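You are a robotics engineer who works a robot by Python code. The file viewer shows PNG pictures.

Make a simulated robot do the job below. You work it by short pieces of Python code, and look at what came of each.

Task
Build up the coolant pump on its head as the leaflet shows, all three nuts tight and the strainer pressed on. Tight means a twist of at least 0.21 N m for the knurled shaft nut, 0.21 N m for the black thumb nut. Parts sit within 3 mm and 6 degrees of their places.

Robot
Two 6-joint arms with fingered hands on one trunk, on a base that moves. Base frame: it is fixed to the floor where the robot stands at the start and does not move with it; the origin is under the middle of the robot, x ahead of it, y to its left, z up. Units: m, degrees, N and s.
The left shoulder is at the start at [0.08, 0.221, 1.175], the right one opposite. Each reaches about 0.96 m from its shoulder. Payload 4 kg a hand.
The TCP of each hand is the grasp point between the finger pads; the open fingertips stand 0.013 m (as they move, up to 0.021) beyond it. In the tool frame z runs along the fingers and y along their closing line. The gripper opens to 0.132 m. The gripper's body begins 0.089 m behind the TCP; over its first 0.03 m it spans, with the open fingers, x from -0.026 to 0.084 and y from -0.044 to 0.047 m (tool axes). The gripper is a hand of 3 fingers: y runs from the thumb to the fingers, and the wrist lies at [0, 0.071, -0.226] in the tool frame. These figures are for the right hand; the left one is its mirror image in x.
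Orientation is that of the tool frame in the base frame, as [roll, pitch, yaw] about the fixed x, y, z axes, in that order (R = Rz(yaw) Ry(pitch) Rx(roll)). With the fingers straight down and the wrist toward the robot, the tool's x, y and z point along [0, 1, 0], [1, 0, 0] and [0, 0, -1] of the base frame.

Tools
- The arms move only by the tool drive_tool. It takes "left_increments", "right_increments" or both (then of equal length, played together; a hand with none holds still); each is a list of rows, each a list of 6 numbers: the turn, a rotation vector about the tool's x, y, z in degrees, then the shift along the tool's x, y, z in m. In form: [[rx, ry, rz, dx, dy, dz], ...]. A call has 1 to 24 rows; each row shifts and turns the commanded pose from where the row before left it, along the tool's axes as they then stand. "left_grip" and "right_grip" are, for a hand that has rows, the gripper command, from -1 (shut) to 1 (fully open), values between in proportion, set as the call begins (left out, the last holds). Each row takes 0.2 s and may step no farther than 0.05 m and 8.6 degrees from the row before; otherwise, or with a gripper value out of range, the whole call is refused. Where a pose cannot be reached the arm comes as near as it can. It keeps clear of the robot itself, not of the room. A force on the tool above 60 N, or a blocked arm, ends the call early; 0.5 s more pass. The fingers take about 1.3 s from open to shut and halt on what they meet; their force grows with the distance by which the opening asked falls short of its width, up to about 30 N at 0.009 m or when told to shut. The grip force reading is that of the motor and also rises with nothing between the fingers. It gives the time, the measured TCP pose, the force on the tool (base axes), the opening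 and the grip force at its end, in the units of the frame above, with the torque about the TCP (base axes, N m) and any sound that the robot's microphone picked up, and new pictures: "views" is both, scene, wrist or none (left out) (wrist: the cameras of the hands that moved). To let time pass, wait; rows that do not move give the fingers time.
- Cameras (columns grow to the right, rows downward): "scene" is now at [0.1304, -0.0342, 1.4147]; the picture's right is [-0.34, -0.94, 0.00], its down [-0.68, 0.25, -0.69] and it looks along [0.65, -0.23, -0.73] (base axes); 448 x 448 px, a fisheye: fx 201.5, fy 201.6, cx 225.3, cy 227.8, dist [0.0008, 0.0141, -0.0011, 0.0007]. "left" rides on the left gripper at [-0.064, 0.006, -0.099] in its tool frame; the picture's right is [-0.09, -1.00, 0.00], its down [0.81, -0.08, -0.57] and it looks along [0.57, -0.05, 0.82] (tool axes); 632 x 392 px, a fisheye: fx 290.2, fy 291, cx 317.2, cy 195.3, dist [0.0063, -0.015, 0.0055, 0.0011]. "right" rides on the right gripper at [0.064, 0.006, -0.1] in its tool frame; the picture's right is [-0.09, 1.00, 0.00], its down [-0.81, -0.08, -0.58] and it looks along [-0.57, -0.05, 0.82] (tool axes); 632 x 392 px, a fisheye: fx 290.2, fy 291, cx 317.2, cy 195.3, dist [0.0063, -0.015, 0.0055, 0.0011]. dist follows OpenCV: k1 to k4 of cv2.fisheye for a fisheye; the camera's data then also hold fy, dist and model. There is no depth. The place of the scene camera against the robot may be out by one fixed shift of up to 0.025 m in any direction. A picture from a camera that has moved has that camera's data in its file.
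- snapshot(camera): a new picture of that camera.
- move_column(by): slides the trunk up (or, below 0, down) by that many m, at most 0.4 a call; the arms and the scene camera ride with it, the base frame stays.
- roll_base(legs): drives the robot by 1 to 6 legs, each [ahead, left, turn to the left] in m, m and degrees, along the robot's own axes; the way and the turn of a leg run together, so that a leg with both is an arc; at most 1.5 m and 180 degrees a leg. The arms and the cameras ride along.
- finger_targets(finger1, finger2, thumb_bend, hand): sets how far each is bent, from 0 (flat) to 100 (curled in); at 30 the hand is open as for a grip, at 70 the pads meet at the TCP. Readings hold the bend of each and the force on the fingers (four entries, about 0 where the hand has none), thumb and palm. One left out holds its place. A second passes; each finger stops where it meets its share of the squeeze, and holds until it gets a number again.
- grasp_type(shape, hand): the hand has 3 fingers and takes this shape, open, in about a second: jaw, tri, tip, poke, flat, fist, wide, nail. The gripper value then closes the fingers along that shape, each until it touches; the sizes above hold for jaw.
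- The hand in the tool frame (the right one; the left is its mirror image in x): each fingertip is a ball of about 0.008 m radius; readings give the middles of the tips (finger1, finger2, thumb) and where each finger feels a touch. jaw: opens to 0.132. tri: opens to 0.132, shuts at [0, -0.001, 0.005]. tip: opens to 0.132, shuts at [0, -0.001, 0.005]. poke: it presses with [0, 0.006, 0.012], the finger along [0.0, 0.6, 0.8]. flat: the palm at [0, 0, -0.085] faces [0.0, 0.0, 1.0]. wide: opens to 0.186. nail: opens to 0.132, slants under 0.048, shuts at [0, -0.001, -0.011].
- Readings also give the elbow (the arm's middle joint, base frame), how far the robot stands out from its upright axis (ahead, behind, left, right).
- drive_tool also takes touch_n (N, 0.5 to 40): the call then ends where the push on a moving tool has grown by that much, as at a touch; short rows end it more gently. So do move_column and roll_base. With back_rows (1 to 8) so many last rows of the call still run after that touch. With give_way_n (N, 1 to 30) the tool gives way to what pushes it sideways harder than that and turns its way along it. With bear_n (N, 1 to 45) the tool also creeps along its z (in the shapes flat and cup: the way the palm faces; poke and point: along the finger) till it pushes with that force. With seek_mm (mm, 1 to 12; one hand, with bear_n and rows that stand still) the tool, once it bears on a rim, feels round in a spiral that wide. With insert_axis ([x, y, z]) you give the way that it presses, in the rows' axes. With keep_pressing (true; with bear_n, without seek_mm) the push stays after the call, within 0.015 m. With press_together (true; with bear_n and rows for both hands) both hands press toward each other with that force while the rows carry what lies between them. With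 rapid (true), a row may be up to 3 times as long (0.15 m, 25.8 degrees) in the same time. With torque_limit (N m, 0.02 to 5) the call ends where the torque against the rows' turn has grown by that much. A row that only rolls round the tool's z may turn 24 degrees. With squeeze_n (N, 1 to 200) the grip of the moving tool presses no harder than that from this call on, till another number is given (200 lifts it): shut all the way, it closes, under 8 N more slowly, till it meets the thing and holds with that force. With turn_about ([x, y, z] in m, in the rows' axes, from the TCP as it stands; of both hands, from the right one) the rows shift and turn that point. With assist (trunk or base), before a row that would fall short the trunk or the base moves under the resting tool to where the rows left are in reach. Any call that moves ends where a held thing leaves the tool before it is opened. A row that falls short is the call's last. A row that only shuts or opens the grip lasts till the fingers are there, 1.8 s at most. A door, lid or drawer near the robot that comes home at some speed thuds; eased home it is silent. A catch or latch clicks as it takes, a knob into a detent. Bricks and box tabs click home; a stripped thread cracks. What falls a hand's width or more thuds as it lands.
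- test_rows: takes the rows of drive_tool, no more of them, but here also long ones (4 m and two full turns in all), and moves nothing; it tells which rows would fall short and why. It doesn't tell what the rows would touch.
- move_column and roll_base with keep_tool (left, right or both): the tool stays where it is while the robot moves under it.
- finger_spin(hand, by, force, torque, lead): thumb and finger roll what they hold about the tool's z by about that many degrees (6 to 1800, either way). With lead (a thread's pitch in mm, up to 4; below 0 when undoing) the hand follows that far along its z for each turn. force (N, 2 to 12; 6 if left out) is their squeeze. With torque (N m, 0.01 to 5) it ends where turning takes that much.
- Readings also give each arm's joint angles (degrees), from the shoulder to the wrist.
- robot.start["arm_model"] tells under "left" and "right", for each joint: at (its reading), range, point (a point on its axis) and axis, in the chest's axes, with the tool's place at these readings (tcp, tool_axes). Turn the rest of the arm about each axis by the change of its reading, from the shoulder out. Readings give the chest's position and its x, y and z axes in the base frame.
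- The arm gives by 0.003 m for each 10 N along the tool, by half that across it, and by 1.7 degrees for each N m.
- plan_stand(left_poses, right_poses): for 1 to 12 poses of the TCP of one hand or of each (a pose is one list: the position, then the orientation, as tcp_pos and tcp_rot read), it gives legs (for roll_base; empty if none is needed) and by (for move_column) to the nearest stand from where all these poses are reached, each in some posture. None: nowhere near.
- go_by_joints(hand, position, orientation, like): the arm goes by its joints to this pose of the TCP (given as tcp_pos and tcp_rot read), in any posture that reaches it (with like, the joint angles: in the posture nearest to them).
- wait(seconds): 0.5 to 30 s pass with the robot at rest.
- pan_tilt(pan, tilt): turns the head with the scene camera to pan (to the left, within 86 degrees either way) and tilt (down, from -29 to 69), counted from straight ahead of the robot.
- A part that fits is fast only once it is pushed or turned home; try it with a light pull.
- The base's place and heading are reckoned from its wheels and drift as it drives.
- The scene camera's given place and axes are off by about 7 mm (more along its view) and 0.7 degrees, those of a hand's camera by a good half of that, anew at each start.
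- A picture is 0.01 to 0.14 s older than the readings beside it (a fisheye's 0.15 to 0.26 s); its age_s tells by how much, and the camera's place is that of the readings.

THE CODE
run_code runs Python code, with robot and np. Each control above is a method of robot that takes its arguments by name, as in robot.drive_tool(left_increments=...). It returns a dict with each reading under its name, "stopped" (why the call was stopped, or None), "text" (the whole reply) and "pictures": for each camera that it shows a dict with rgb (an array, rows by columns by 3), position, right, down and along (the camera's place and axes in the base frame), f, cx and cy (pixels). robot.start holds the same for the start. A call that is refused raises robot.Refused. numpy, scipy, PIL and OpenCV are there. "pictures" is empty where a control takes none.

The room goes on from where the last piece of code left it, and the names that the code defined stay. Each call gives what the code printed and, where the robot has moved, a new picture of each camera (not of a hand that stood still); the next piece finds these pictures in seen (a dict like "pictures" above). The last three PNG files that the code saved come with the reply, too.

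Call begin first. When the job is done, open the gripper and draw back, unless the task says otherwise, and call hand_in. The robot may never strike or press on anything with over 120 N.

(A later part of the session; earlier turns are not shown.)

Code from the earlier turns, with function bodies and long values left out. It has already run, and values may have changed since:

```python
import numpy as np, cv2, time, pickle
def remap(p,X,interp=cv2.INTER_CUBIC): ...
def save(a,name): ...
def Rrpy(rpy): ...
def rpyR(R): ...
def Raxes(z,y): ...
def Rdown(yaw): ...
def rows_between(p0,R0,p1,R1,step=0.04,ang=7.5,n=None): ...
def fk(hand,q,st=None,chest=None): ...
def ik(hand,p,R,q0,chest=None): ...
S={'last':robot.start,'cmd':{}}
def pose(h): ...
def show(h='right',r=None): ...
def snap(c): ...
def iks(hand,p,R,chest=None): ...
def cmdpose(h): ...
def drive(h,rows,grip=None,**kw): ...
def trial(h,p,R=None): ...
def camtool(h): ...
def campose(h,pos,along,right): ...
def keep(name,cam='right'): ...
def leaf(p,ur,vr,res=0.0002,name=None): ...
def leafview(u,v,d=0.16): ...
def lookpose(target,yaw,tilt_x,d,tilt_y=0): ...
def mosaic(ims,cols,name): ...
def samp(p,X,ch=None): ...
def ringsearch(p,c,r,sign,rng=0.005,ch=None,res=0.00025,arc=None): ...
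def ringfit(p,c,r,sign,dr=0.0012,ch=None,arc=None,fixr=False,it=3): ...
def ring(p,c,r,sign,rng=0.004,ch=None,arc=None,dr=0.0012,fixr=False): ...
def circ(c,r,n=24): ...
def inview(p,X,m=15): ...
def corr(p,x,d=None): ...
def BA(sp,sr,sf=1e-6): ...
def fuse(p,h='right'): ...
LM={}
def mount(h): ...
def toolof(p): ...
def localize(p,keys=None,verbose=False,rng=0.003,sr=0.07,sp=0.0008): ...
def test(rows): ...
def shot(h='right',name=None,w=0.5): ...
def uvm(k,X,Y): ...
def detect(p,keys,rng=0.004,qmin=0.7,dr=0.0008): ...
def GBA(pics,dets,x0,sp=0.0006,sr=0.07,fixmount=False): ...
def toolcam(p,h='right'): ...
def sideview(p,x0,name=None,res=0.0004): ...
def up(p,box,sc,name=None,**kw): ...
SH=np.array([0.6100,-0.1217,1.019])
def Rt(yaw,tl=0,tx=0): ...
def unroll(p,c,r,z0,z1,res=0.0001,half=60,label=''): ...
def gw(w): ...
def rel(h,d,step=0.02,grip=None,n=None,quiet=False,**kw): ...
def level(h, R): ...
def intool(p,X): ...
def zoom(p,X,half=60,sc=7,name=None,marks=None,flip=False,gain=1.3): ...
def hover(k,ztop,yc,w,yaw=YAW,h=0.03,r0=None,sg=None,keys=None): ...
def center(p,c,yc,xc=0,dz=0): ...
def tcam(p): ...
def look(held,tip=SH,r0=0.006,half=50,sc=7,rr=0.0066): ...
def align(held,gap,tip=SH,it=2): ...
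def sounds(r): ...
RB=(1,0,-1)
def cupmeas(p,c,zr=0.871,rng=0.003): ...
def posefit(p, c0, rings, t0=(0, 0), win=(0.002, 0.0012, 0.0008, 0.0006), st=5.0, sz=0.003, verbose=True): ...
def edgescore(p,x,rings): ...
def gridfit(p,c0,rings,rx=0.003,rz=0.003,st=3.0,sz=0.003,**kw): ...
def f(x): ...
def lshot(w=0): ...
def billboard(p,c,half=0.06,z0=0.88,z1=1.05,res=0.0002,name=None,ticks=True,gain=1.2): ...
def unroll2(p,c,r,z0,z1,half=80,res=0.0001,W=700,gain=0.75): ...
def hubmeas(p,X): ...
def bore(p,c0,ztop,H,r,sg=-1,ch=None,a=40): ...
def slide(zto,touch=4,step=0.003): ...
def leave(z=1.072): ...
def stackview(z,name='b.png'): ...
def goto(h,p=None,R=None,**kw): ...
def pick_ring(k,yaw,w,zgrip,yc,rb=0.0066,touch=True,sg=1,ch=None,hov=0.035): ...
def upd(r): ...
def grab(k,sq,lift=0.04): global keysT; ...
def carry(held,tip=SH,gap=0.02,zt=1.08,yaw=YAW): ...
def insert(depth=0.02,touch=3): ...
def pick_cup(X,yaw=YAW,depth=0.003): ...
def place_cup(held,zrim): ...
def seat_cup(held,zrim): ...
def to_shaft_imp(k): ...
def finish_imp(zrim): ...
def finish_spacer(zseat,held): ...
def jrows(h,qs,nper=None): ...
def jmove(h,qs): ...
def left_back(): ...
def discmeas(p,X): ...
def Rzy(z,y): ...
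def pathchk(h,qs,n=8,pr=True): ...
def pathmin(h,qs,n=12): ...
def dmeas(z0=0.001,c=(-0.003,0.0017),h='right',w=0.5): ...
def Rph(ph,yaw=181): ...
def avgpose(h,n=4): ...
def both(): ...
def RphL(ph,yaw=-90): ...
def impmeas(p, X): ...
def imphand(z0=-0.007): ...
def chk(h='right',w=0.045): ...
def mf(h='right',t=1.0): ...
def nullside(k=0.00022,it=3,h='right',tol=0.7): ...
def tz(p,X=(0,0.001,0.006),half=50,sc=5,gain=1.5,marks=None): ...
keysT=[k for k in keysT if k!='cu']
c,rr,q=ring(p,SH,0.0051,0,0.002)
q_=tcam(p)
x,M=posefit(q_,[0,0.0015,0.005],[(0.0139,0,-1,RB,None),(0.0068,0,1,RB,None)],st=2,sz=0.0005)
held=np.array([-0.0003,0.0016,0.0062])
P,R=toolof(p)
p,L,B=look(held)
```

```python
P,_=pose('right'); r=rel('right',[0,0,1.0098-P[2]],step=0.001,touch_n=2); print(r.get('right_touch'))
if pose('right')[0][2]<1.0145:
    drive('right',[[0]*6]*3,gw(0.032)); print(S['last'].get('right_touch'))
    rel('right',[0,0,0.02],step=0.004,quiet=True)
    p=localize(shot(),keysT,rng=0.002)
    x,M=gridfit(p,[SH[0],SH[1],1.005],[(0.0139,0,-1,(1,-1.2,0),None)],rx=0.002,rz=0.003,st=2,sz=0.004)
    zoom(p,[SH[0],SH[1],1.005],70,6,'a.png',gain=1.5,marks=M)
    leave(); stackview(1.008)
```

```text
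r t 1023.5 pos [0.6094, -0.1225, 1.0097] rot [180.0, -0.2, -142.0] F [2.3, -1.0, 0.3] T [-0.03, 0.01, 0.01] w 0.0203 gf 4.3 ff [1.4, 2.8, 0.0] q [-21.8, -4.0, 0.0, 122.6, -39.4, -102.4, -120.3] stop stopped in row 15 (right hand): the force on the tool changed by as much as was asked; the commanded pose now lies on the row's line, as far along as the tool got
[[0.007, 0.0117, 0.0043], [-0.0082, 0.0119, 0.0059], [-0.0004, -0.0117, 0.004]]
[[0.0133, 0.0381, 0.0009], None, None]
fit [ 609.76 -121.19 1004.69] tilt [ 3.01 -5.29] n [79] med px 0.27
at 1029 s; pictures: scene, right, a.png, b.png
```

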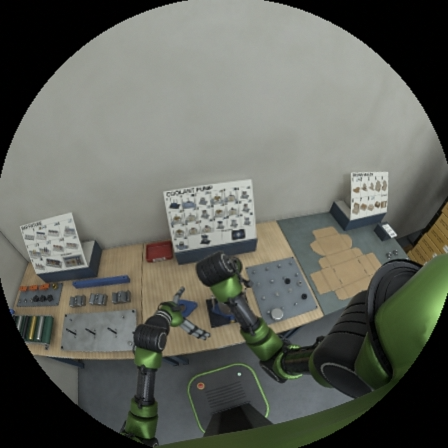

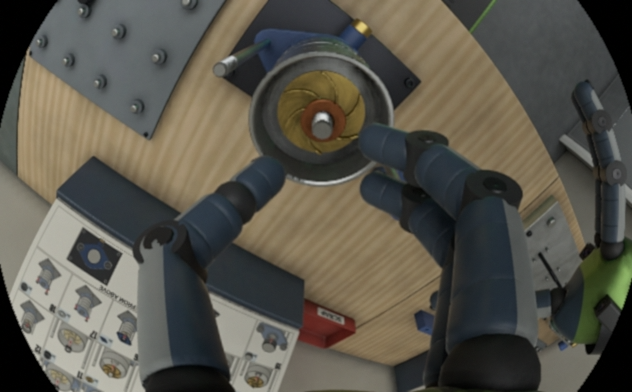

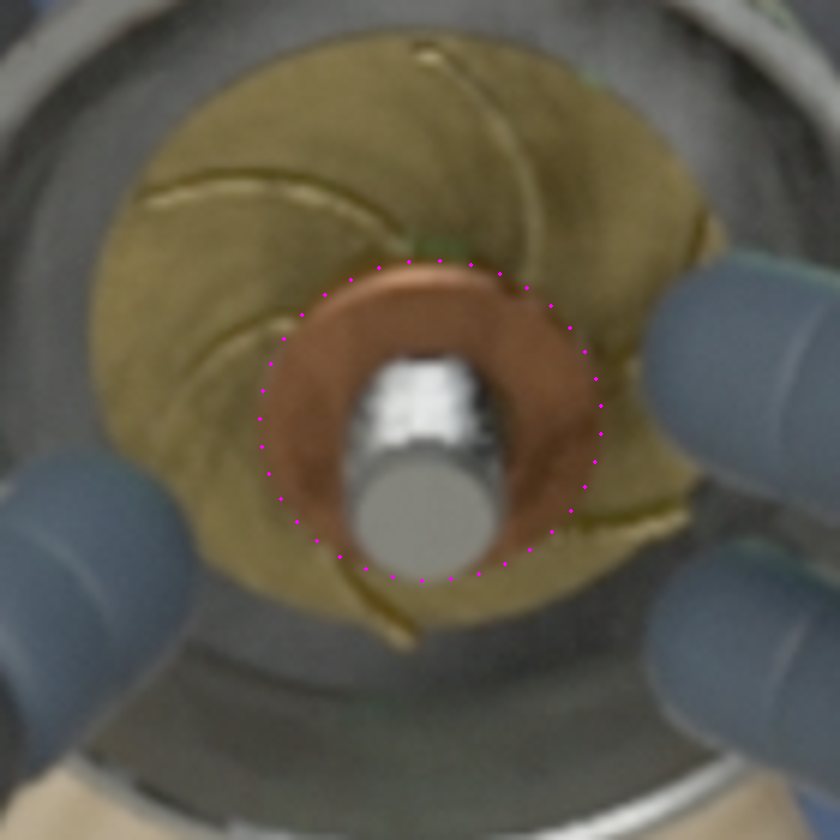

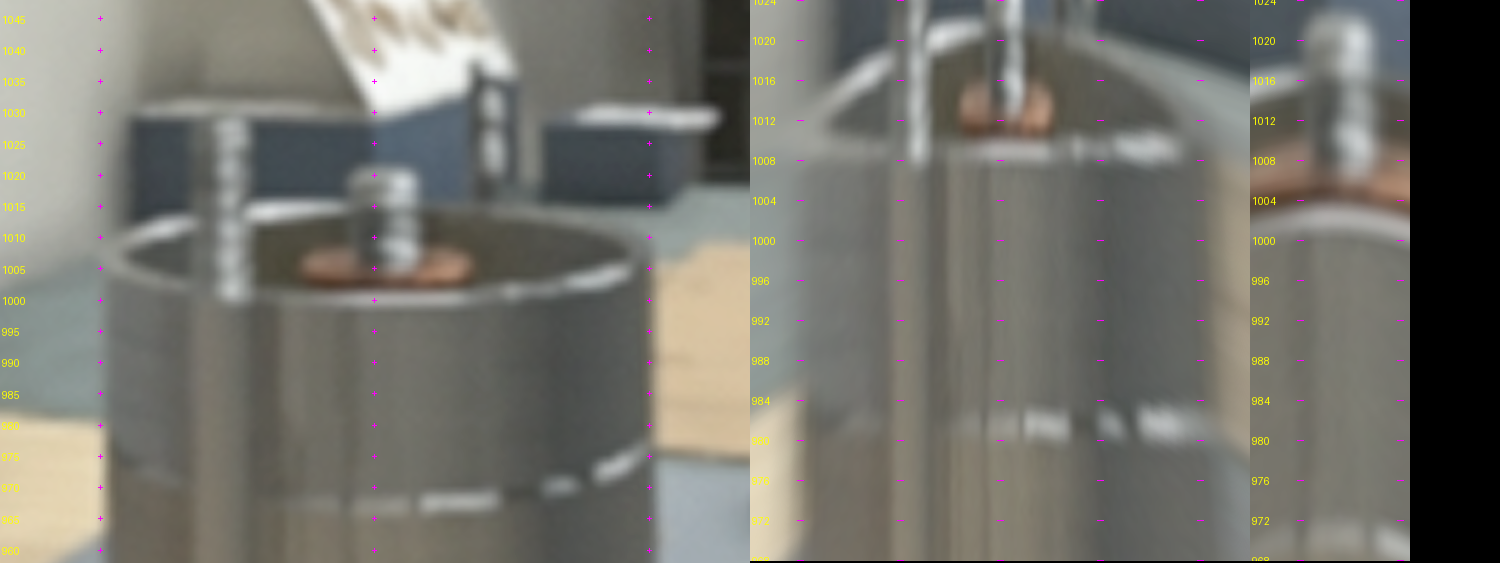

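```python
YAW=130
goto('right',[0.62,-0.33,1.06],Rt(YAW),step=0.035,quiet=True)
upd(robot.grasp_type(shape='tip',hand='right'))
X=LM['nut'][0].copy()
goto('right',X+[0,0,0.07],Rt(126),step=0.03,grip=gw(0.036),quiet=True)
goto('right',X+[0,0,0.025],Rt(126),step=0.015)
p=localize(shot(),keysT,rng=0.002,verbose=True); print(S['last']['right_fingertips'])
M=np.concatenate([circ([X[0],X[1],z],0.0128,30) for z in (0.848,0.864)])
mosaic([zoom(p,X,45,9,gain=1.2),zoom(p,X,45,9,marks=M,gain=1.2)],2,'a.png')
```

```text
r t 1035.1 pos [0.6083, -0.4958, 0.8878] rot [-179.7, -0.2, -143.9] F [0.0, 0.0, 0.3] T [0.0, 0.02, 0.03] w 0.0368 gf 0.0 ff [0.0, 0.0, 0.0] q [39.2, 1.7, 0.0, 95.7, -11.4, -58.7, -162.6] stop None
loc 4 shift [0.39 0.23 0.82] [0.01 0.03 0.01] med 0.1970628739995277
[[0.0126, 0.0263, 0.0047], [-0.0122, 0.0263, 0.0049], [0.0003, -0.027, 0.0046]]
at 1036 s; pictures: scene, right, a.png
```

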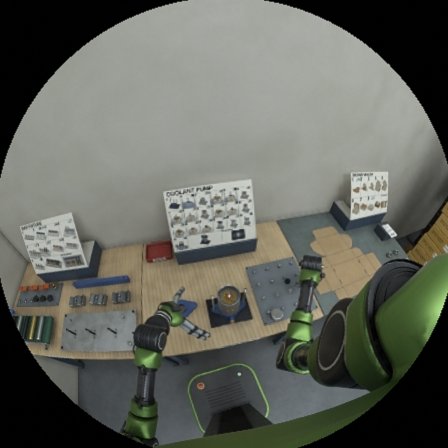

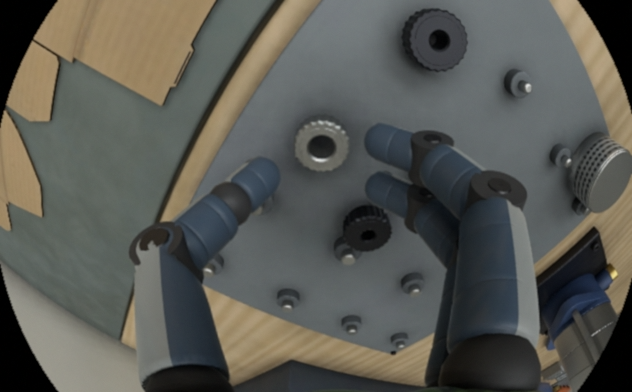

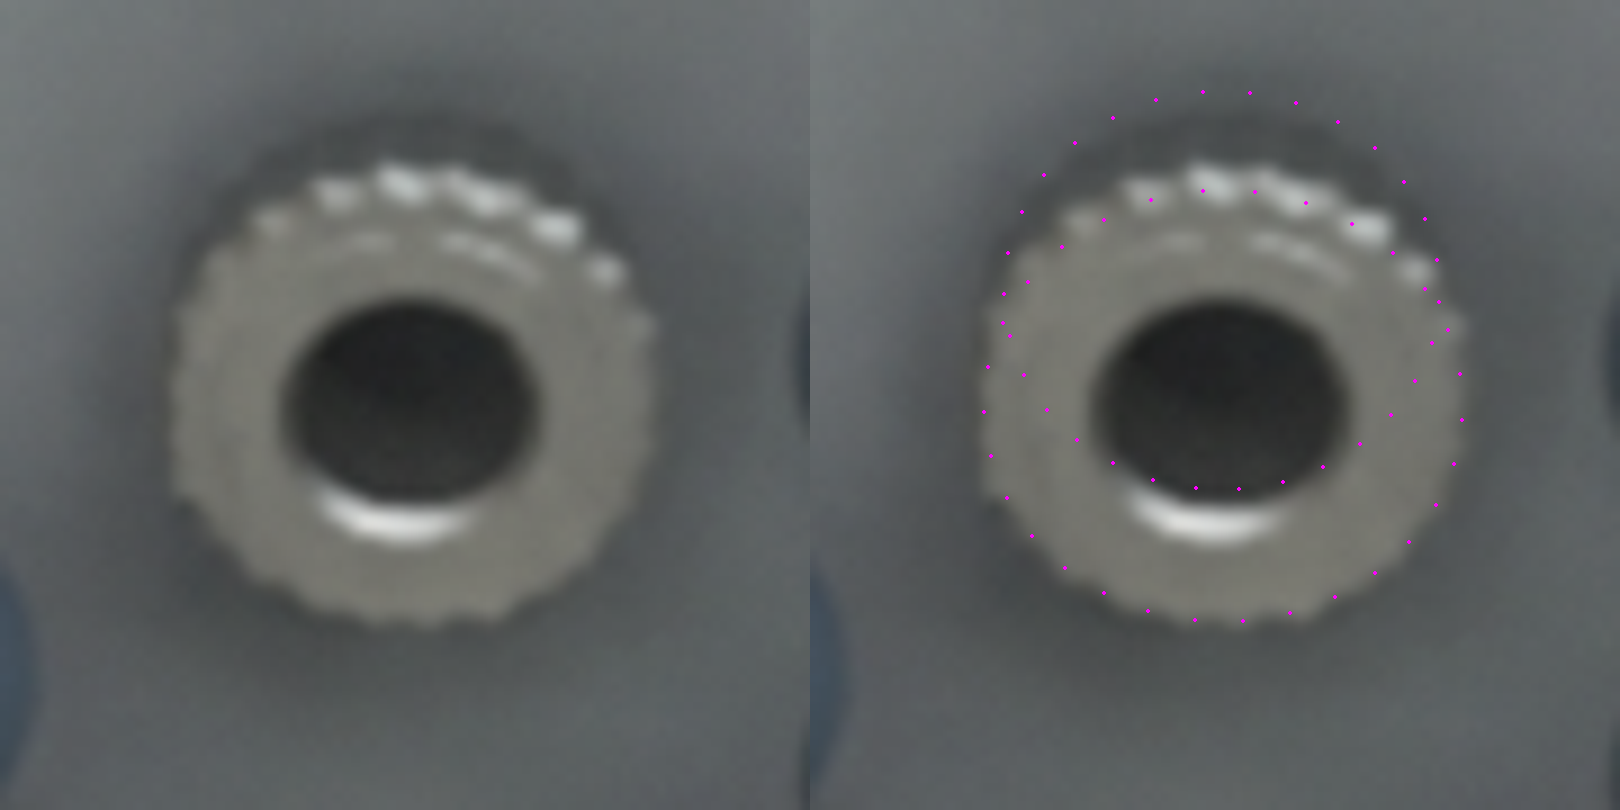

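```python
p,c=pick_ring('nut',126,0.034,0.863,0.0015,rb=0.0066,touch=True,sg=1,hov=0.025)
P,R=toolof(p); e=intool(p,c)-[0,0.0015,0]; 
if np.hypot(*e[:2])>0.0006: rel('right',R@[e[0],e[1],0],quiet=True)
r=drive('right',[[0]*6],-1,squeeze_n=6); grab('nut',10,lift=0.03)
p=shot(); c,rr,q=ring(tcam(p),[0,0.001,-0.0005],0.0066,1,0.003); print('top',c*1000,rr,q, mf())
save(tz(p,(0,0.001,0),60,6),'a.png')
```

```text
ring [ 0.607 -0.497  0.864] 0.0064 0.75 tool [ 0.8   2.28 27.25]
ring [ 0.607 -0.497  0.864] 0.00634 0.88 tool [ 0.51  1.94 14.47]
tool [0.16 2.01 7.36]
r t 1045.2 pos [0.6073, -0.4972, 0.8618] rot [-179.8, -0.1, -143.9] F [-0.3, -0.2, 0.2] T [0.02, -0.02, 0.01] w 0.0343 gf 0.0 ff [0.0, 0.2, 0.0] q [39.6, 1.6, 0.0, 91.5, -11.6, -54.2, -161.9] stop stopped in row 10 (right hand): the force on the tool changed by as much as was asked; the commanded pose now lies on the row's line, as far along as the tool got
at [ 0.607 -0.497  0.863] tool [ 0.32 -0.16 -0.87] None
r t 1048.6 pos [0.6083, -0.4982, 0.8622] rot [-179.6, 0.0, -143.8] F [-0.5, -0.2, 0.2] T [0.02, 0.01, 0.03] w 0.0212 gf 8.5 ff [3.2, 3.4, 0.0] q [39.6, 1.8, 0.0, 91.2, -11.5, -54.1, -162.0] stop None
[3.2, 3.4, 0.0, 0.0, 6.5, 0.0] [[0.0083, 0.0132, 0.0045], [-0.0086, 0.0139, 0.0048], [-0.0005, -0.0111, 0.0036]]
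r t 1051.3 pos [0.6072, -0.4987, 0.8931] rot [-179.6, 0.0, -143.8] F [-0.8, 0.4, -0.6] T [0.0, 0.01, 0.0] w 0.0213 gf 9.9 ff [3.9, 4.8, 0.1] q [39.6, 1.7, 0.0, 96.3, -10.9, -58.9, -163.1] stop None
top [-0.94   2.991 -0.5  ] 0.006549902916428994 0.6666666666666666 [ 0.25  0.22 -0.62]
at 1053 s; pictures: scene, right, a.png
```

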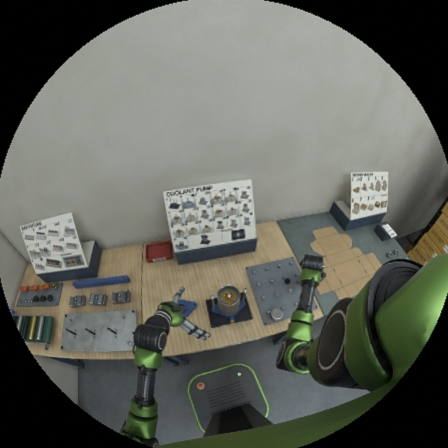

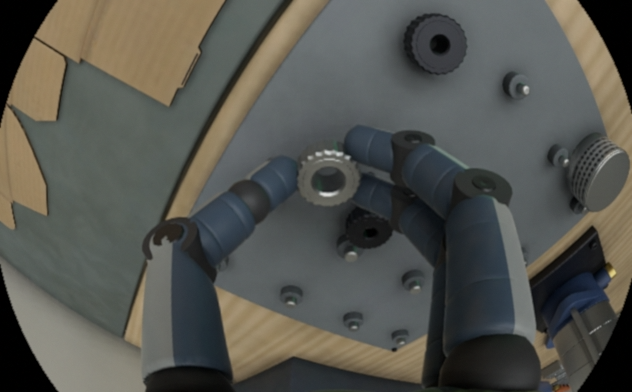

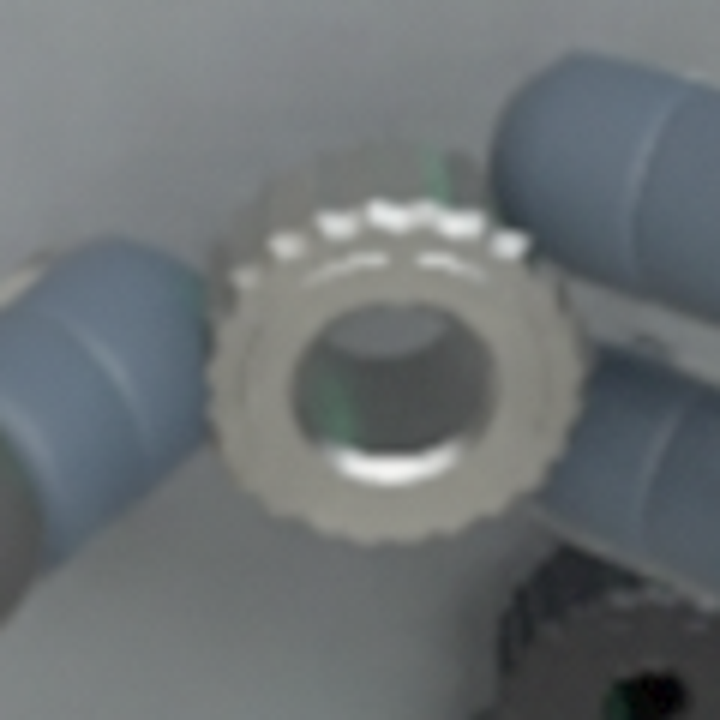

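```python
for yw in (100,110,120,150,170,180,185):
    print(yw,[q.round(0) for q in iks('right',[0.61,-0.122,1.02],Rt(yw)) if q[5]<0],[q.round(0) for q in iks('right',[0.61,-0.122,1.035],Rt(yw)) if q[5]<0])
held=np.array([0.0,0.003,0.0145])
carry(held,gap=0.03,zt=1.078,yaw=128); chk(w=0.018)
goto('right',SH-Rt(160)@held+[0,0,0.012],Rt(160),step=0.01,ang=5); upd(robot.wait(seconds=0.5)); level('right',Rt(160))
p,L,B=look(held); save(billboard(lshot(),SH,z0=0.99,z1=1.07,res=0.00012),'b.png')
```

```text
100 [] []
110 [array([ -22.,    0.,    0.,  120.,  -45., -114., -109.])] []
120 [array([ -22.,   -2.,    0.,  122.,  -42., -108., -116.])] [array([ -22.,   -1.,    0.,  123.,  -43., -110., -117.])]
150 [array([ -20.,   -7.,    0.,  127.,  -30.,  -92., -139.])] [array([ -20.,   -6.,    0.,  129.,  -30.,  -94., -140.])]
170 [array([ -16.,   -9.,    0.,  129.,  -17.,  -84., -157.])] [array([ -16.,   -8.,    0.,  131.,  -17.,  -86., -158.])]
180 [array([ -14.,  -10.,    0.,  130.,   -9.,  -81., -168.])] [array([ -14.,   -9.,    0.,  132.,   -9.,  -84., -168.])]
185 [] []
r t 1061.4 pos [0.612, -0.1253, 1.0624] rot [-179.7, -0.1, -141.8] F [-0.1, 0.2, -1.1] T [0.04, -0.03, -0.01] w 0.0194 gf 10.2 ff [4.0, 5.4, 0.0] q [-21.4, 0.0, 0.0, 128.1, -41.1, -109.1, -127.1] stop None
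r t 1063.4 pos [0.6125, -0.1215, 1.0462] rot [179.9, 0.2, -110.3] F [0.6, 1.2, 0.0] T [0.02, 0.0, 0.0] w 0.0198 gf 10.2 ff [4.5, 5.1, 0.0] q [-17.7, -6.0, 0.0, 131.3, -23.4, -91.6, -149.5] stop None
bore-tip [ 0.77  1.38 12.32] rpy [ 179.59    0.13 -110.2 ]
at 1065 s; pictures: scene, right, a.png, b.png
```

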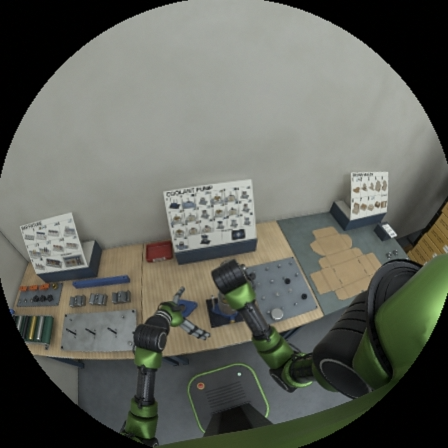

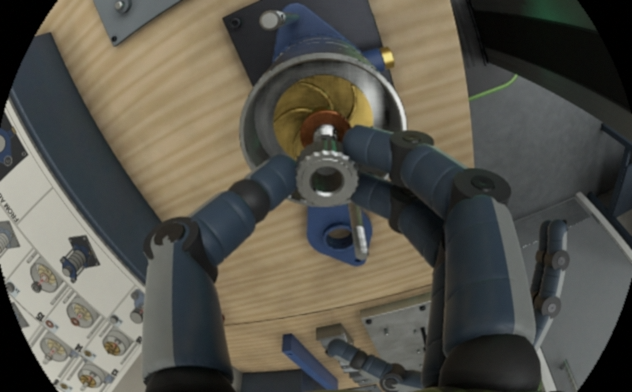

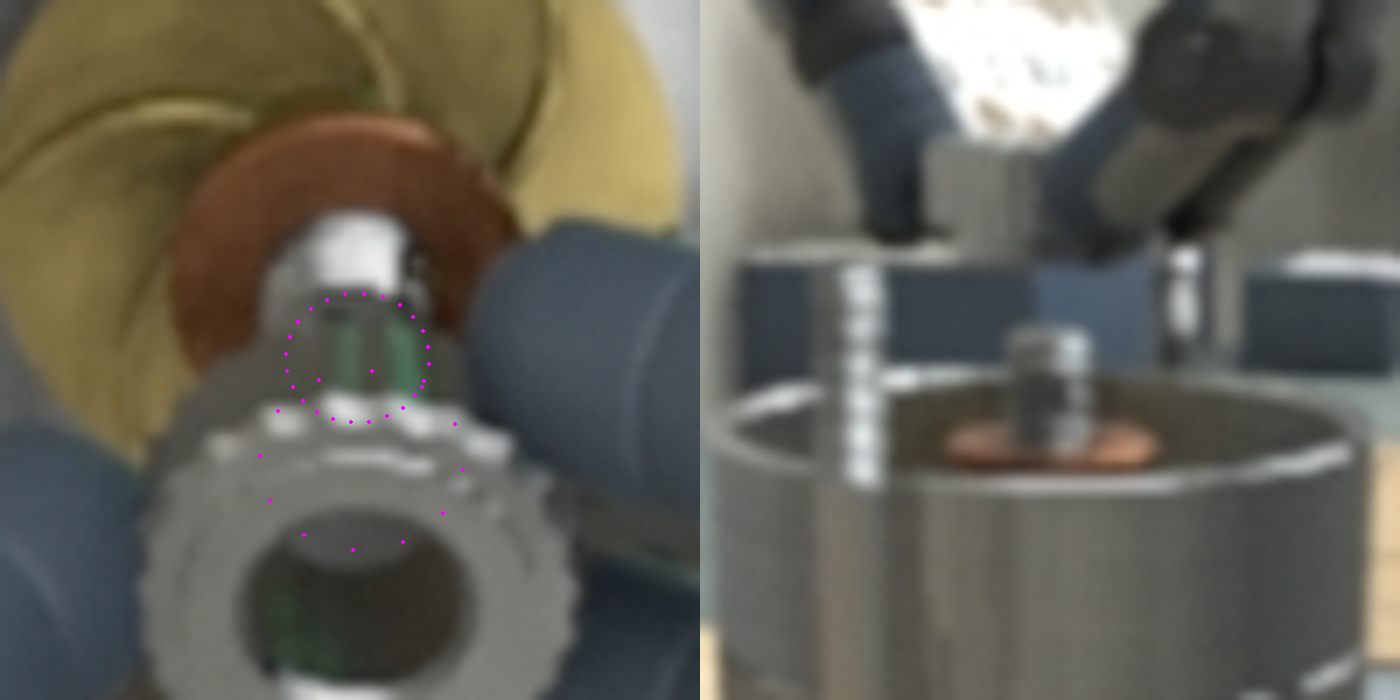

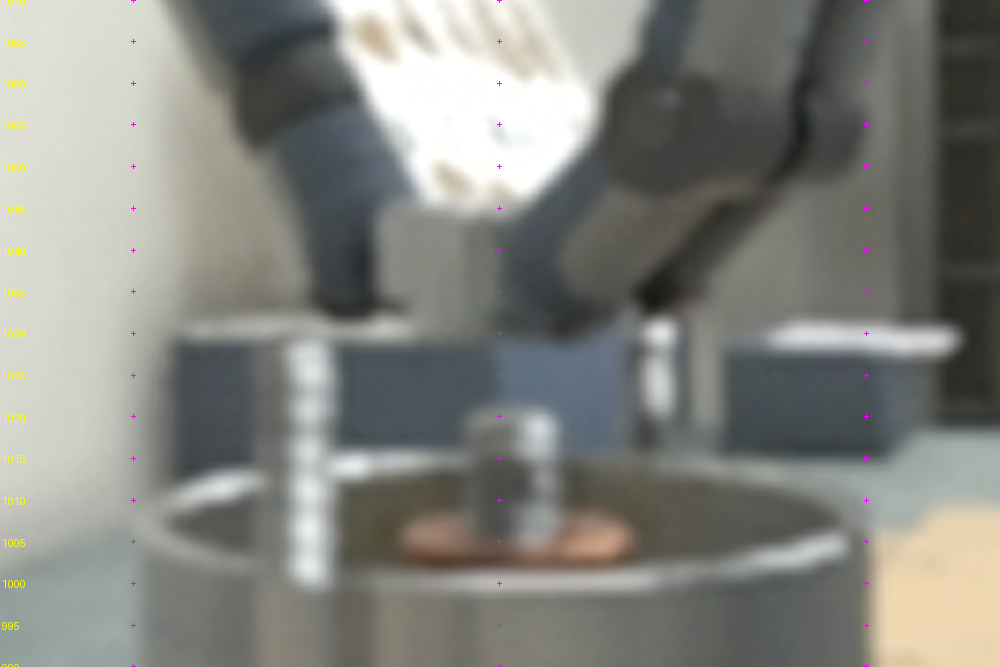

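```python
def nutmeas(p,z0=-0.001,rb=0.0065,ro=0.0128):
    q=tcam(p); c,rr,qq=ring(q,[0,0.002,z0],rb,1,0.003); print('nut top bore',c*1000,round(rr*1000,2),round(qq,2)); return c
def axis_in_tool(p):
    # concentric rings on the pump, fitted with the same centre
    yaw=np.degrees(np.arctan2(*toolof(p)[1][1::-1,0]))
    x,M=gridfit(p,[SH[0],SH[1],1.0045],[(0.0139,0,-1,(1,-1.2,0),yaw+np.arange(-90,60,4)),(0.0293,-0.016,-1,(1,0,-1),yaw+np.arange(-110,50,4))],rx=0.003,rz=0.0,st=0.1,sz=0.0002)
    print('axis tool',intool(p,x[:3])*1000); return x[:3],M
p=shot(); c=nutmeas(p); x,M=axis_in_tool(p); print(S['last']['right_fingertips'],S['last'].get('right_touch'))
P,R=toolof(p)
zoom(p,P+R@[0,0,0.02],75,6,'a.png',marks=np.r_[M,P+circ(c,0.0065)@R.T,P+circ(c,0.0128)@R.T,P+circ(c+[0,0,0.014],0.0065)@R.T],gain=1.4)
```

```text
nut top bore [-0.763  2.328 -1.   ] 6.35 0.67
fit [ 610.74 -121.5  1004.55] tilt [ 0.75 -2.76] n [35, 37] med px 0.14
axis tool [ 1.209  2.53  41.268]
[[0.0115, 0.0173, 0.0035], [-0.012, 0.0171, 0.005], [0.0001, -0.0184, 0.0038]] [[0.0079, 0.0139, 0.0045], [-0.0085, 0.0134, 0.0053], [-0.0006, -0.0124, 0.0044]]
at 1065 s; pictures: scene, a.png
```

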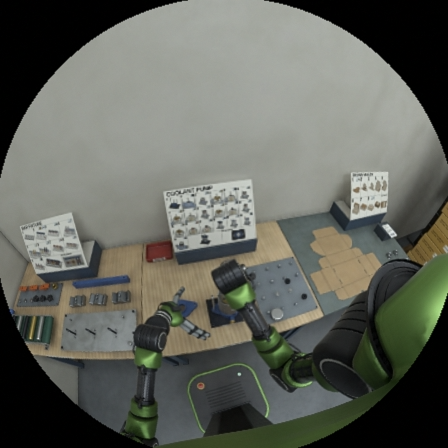

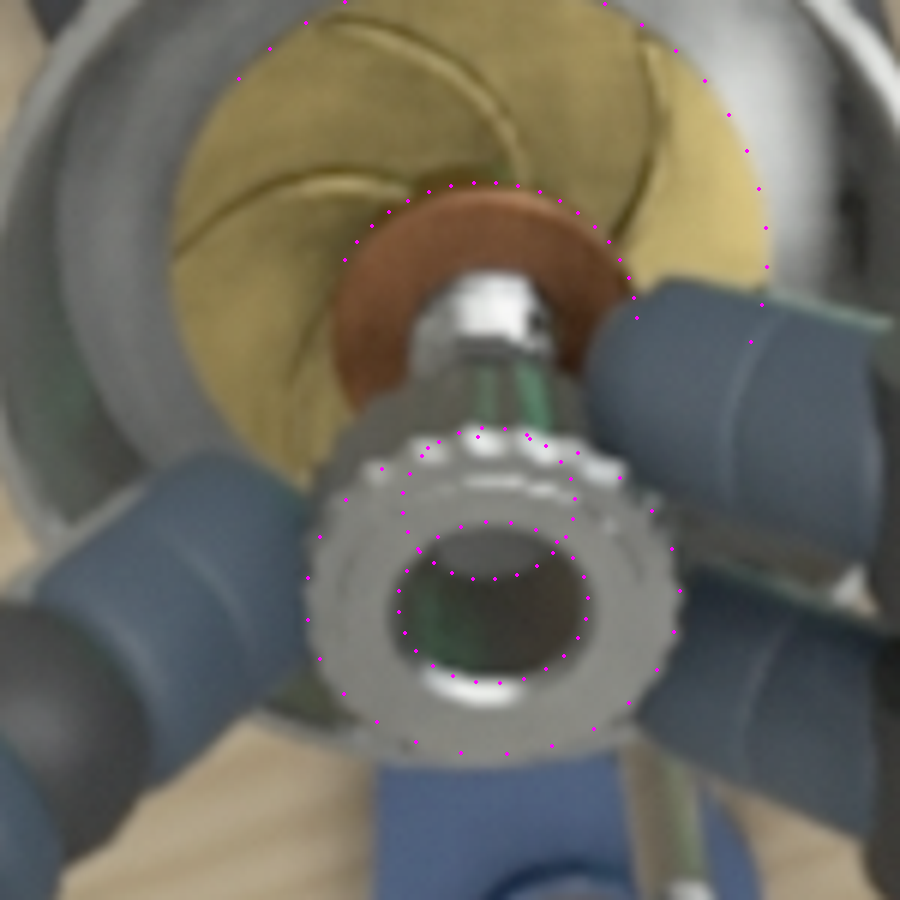

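```python
held=np.array([-0.0014,0.0023,0.015])
P,R=toolof(p); d=R@[0.0027,0.0004,0]; d[2]=SH[2]+0.002+held[2]-P[2]
rel('right',d,step=0.004)
p,L,B=look(held); x,M=axis_in_tool(p); save(billboard(lshot(),SH,z0=0.99,z1=1.06,res=0.0001),'b.png')
```

```text
r t 1066.4 pos [0.6116, -0.1243, 1.0351] rot [179.6, 0.1, -110.1] F [-0.1, -0.6, -0.8] T [0.01, 0.01, -0.02] w 0.0198 gf 9.8 ff [4.5, 5.3, 0.0] q [-17.1, -6.8, 0.0, 130.4, -22.8, -90.3, -149.3] stop None
bore-tip [-0.27 -1.03  1.21] rpy [ 179.6     0.11 -110.24]
fit [ 611.08 -121.23 1001.45] tilt [ 0.02 -0.01] n [18, 33] med px 0.2
axis tool [-3.237  1.415 33.76 ]
at 1067 s; pictures: scene, right, a.png, b.png
```

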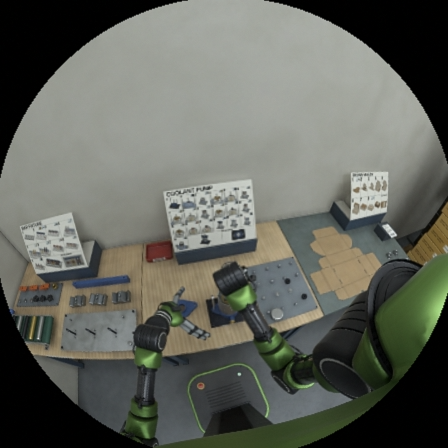

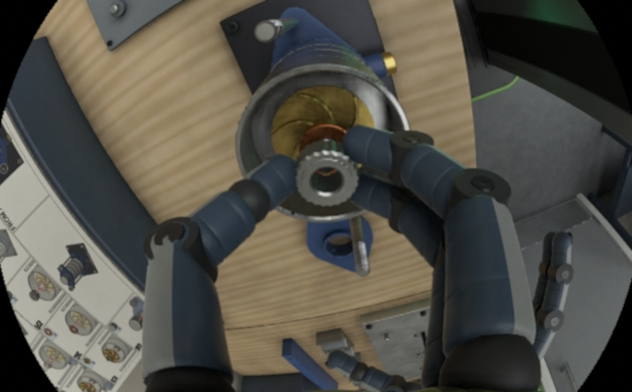

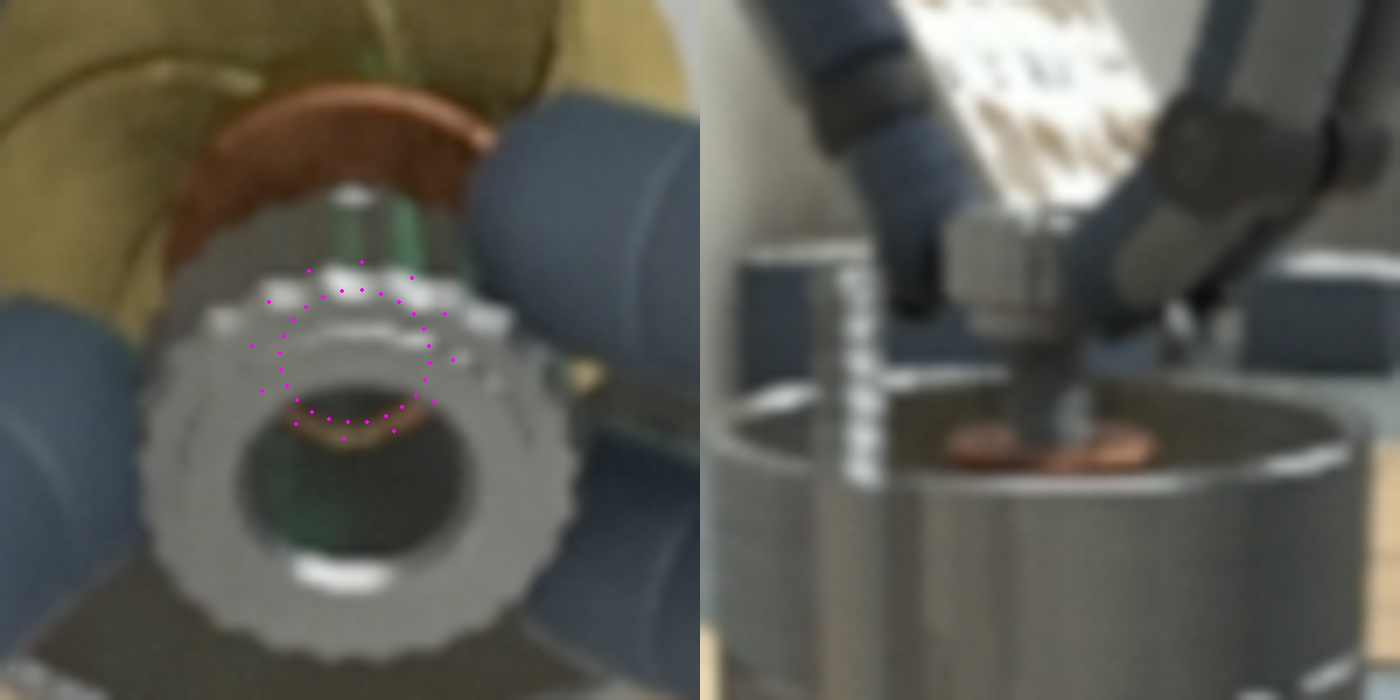

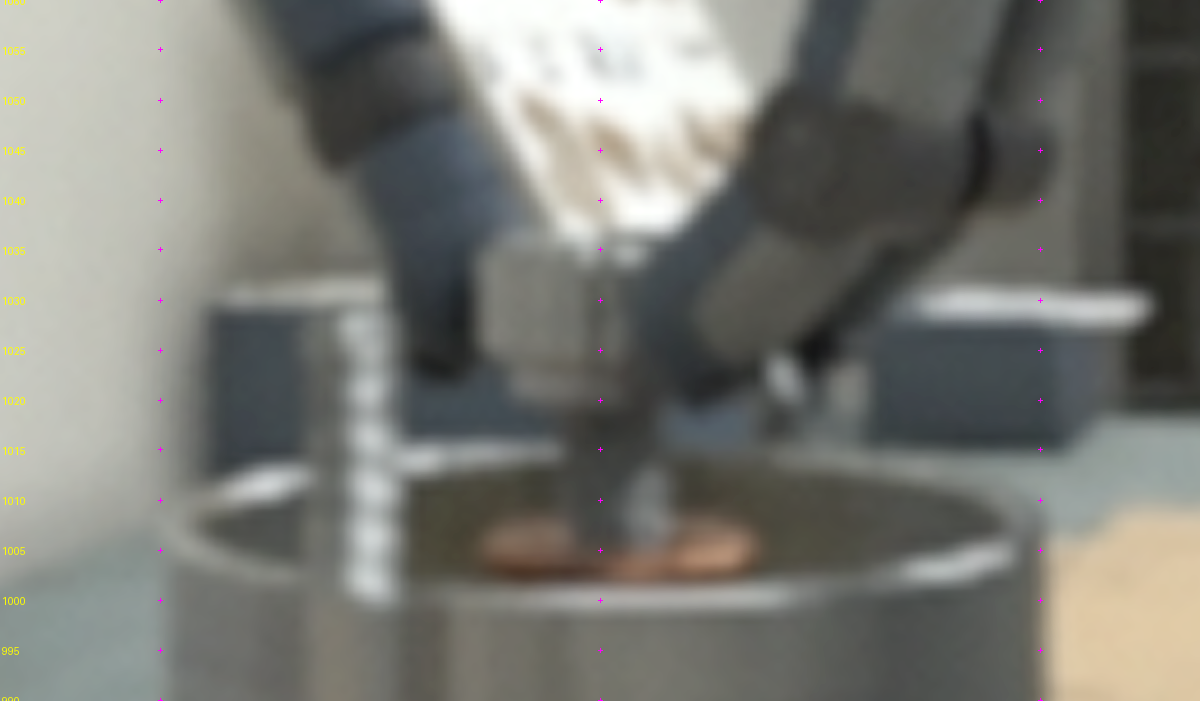

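```python
rel('right',[-0.0007,0.0002,0],quiet=True)
r=rel('right',[0,0,-0.010],step=0.0007,touch_n=3); F=mf(); print(F)
p,L,B=look(held); save(billboard(lshot(),SH,z0=0.99,z1=1.06,res=0.0001),'b.png')
```

```text
r t 1070.2 pos [0.6113, -0.1246, 1.0296] rot [179.6, 0.1, -110.1] F [2.5, 1.3, -0.7] T [0.01, -0.03, -0.03] w 0.0205 gf 9.7 ff [3.5, 6.0, 0.1] q [-17.1, -7.5, 0.0, 129.9, -22.9, -89.1, -148.8] stop stopped in row 12 (right hand): the force on the tool changed by as much as was asked; the commanded pose now lies on the row's line, as far along as the tool got
[ 1.63  1.76 -0.77]
bore-tip [-0.01 -0.58 -3.79] rpy [ 179.6     0.1  -110.17]
at 1072 s; pictures: scene, right, a.png, b.png
```

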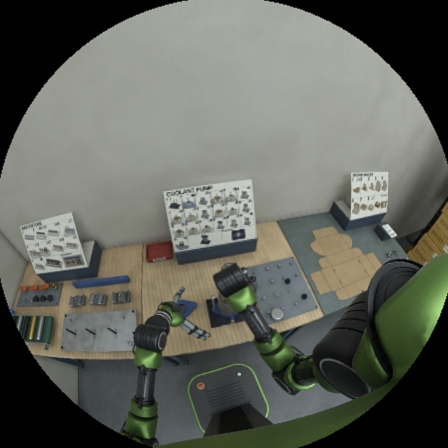

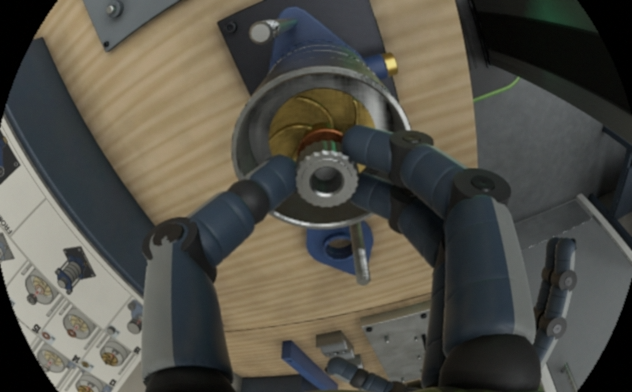

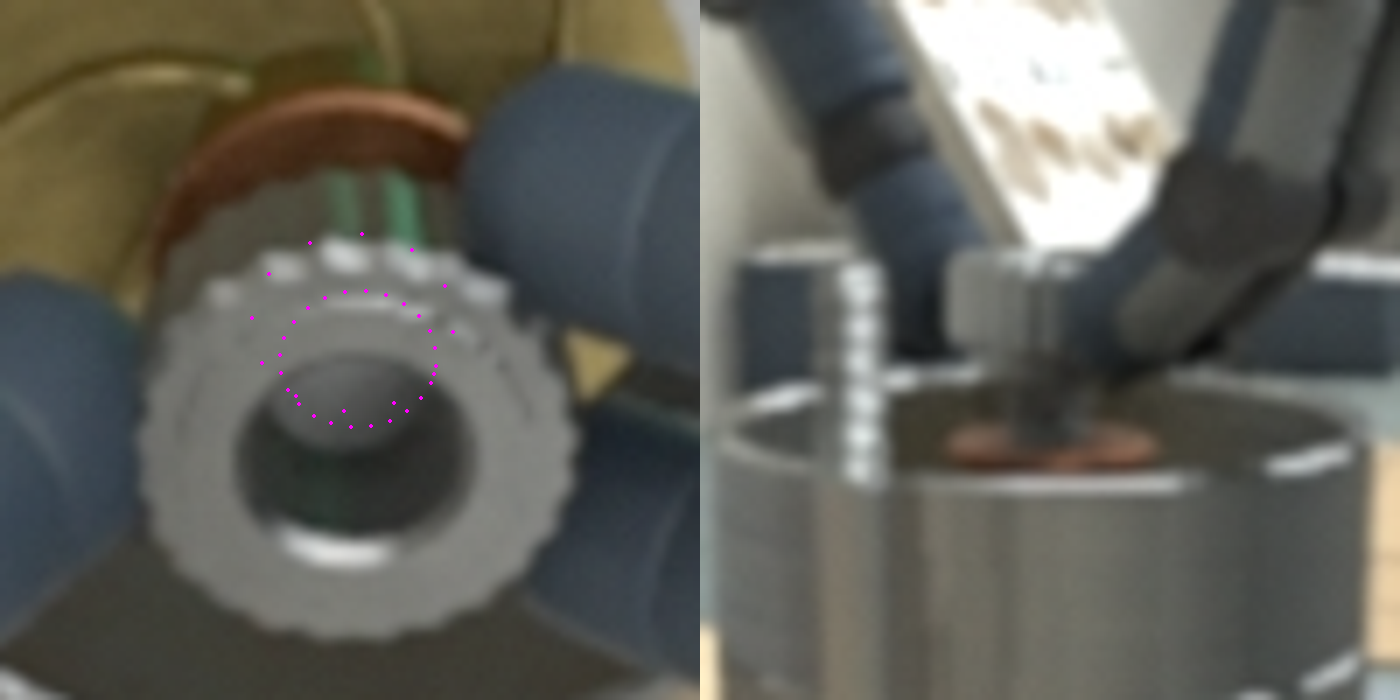

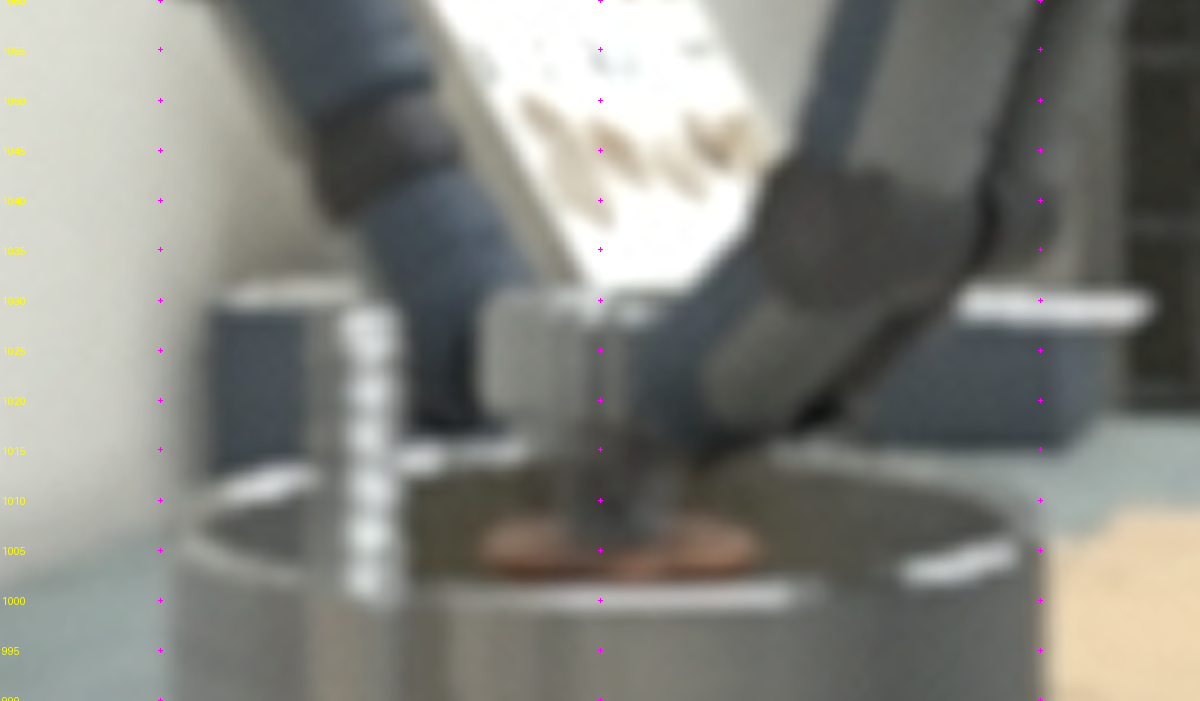

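```python
nullside(k=0.0003)
r=rel('right',[0,0,-0.006],step=0.0007,touch_n=4); F=mf(); print(F)
r=drive('right',[[0]*6]*5,bear_n=3); show(); print(r.get('right_mean force'))
save(billboard(lshot(0.5),SH,z0=0.99,z1=1.06,res=0.0001),'b.png')
```

```text
F [ 1.87  1.58 -0.92] [ 0.611 -0.125  1.03 ]
F [ 0.54  0.54 -0.55] [ 0.612 -0.124  1.03 ]
F [ 0.09  0.27 -0.53] [ 0.612 -0.124  1.03 ]
r t 1077.5 pos [0.6113, -0.1255, 1.0235] rot [179.6, 0.1, -110.1] F [-1.0, -1.5, 1.8] T [0.01, 0.01, -0.03] w 0.0208 gf 9.9 ff [5.1, 6.0, 0.0] q [-17.3, -7.6, 0.0, 128.9, -23.0, -88.2, -148.3] stop None
[-0.07 -1.48  2.77]
r t 1079.6 pos [0.6113, -0.1255, 1.0235] rot [179.6, 0.1, -110.1] F [-0.8, -0.2, 2.3] T [0.01, 0.04, -0.04] w 0.0208 gf 9.6 ff [5.0, 5.9, 0.1] q [-17.2, -7.5, 0.0, 128.9, -23.0, -88.3, -148.3] stop None
[-0.26, -1.4, 2.69]
at 1080 s; pictures: scene, right, b.png
```

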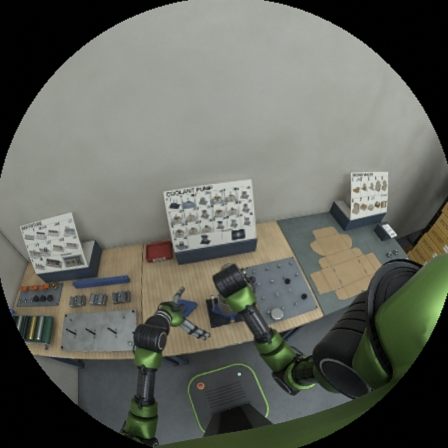

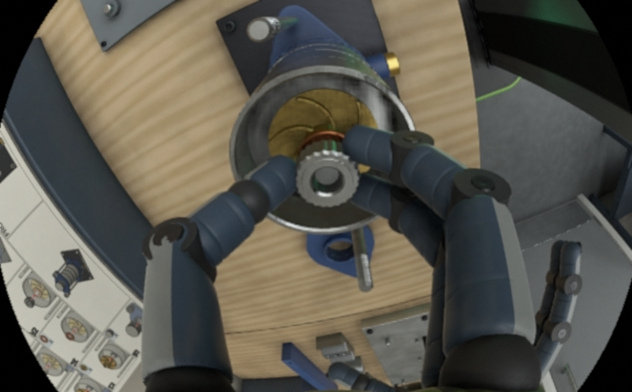

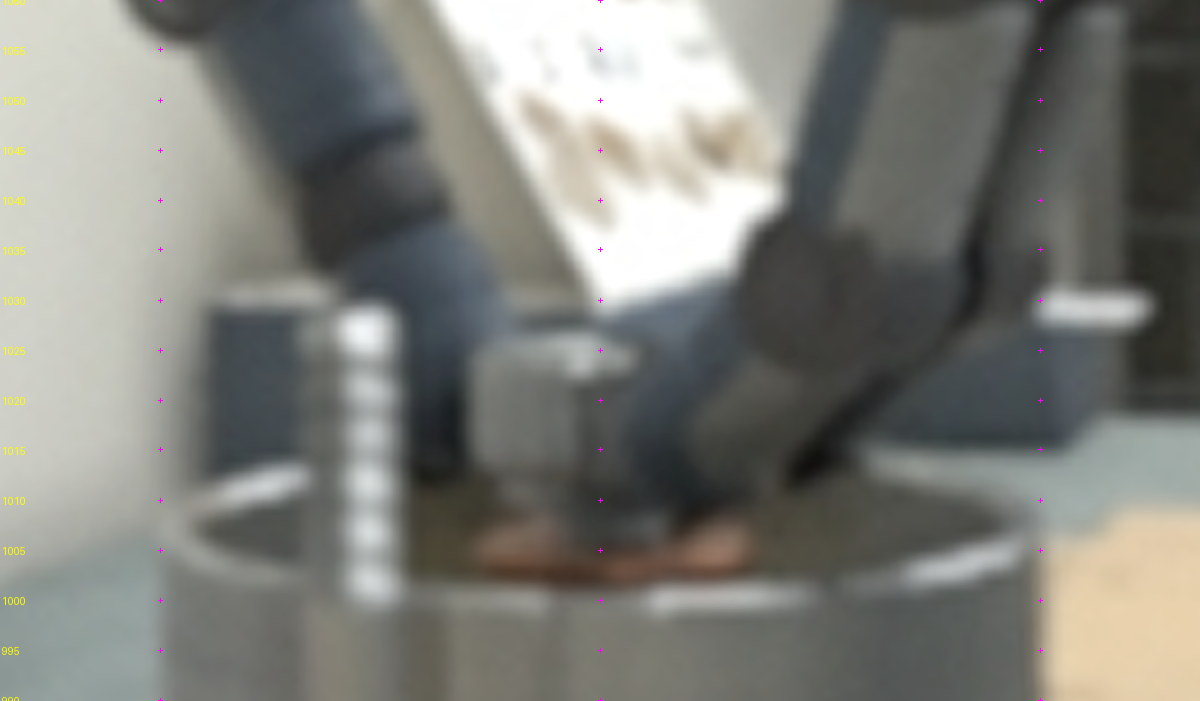

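```python
rel('right',[0,-0.0003,0],quiet=True)
AX=[-0.0005,0.0022,0.0]
r=drive('right',[[0,0,5,0,0,0]]*8+[[0]*6]*2,bear_n=3,turn_about=AX,torque_limit=0.2); print(r['text'][:600]); show(); print(r.get('right_mean force'))
save(billboard(lshot(0.5),SH,z0=0.99,z1=1.06,res=0.0001),'b.png')
```

```text
time_s: 1082.9
left_tcp_pos: [0.5762, 0.0171, 1.024]
left_tcp_rot: [-174.7, -43.4, -83.9]
left_contact_force: [0.2, -0.6, 0.2]
left_mean force: [0.37, -0.3, 0.05]
left_wrist_torque: [0.02, -0.05, -0.01]
left_gripper_width: 0.1822
left_gripper_force: 0.1
left_shape: wide
left_bend: [3.0, 4.0, 25.0]
left_finger forces: [0.0, 0.0, 0.0, 0.1, 0.0, 0.0]
left_fingertips: [[-0.0116, 0.1013, -0.0123], [0.0125, 0.0994, -0.0109], [0.0, -0.1005, -0.0128]]
left_joint angles: [-24.4, -22.0, 0.0, 128.7, 4.7, -47.4, -132.2]
left_elbow: [0.1601, 0.2921, 1.1223]
right_tcp_pos: [0.6091, -0.1245, 1.0233]
right_tc
r t 1082.9 pos [0.6091, -0.1245, 1.0233] rot [179.5, -0.3, -149.9] F [-1.1, 0.8, 4.5] T [0.03, 0.04, 0.03] w 0.0208 gf 10.2 ff [5.1, 6.4, 0.1] q [-21.4, -1.5, 0.0, 122.6, -41.8, -108.9, -116.8] stop None
[-0.59, 0.01, 2.14]
at 1083 s; pictures: scene, right, b.png
```

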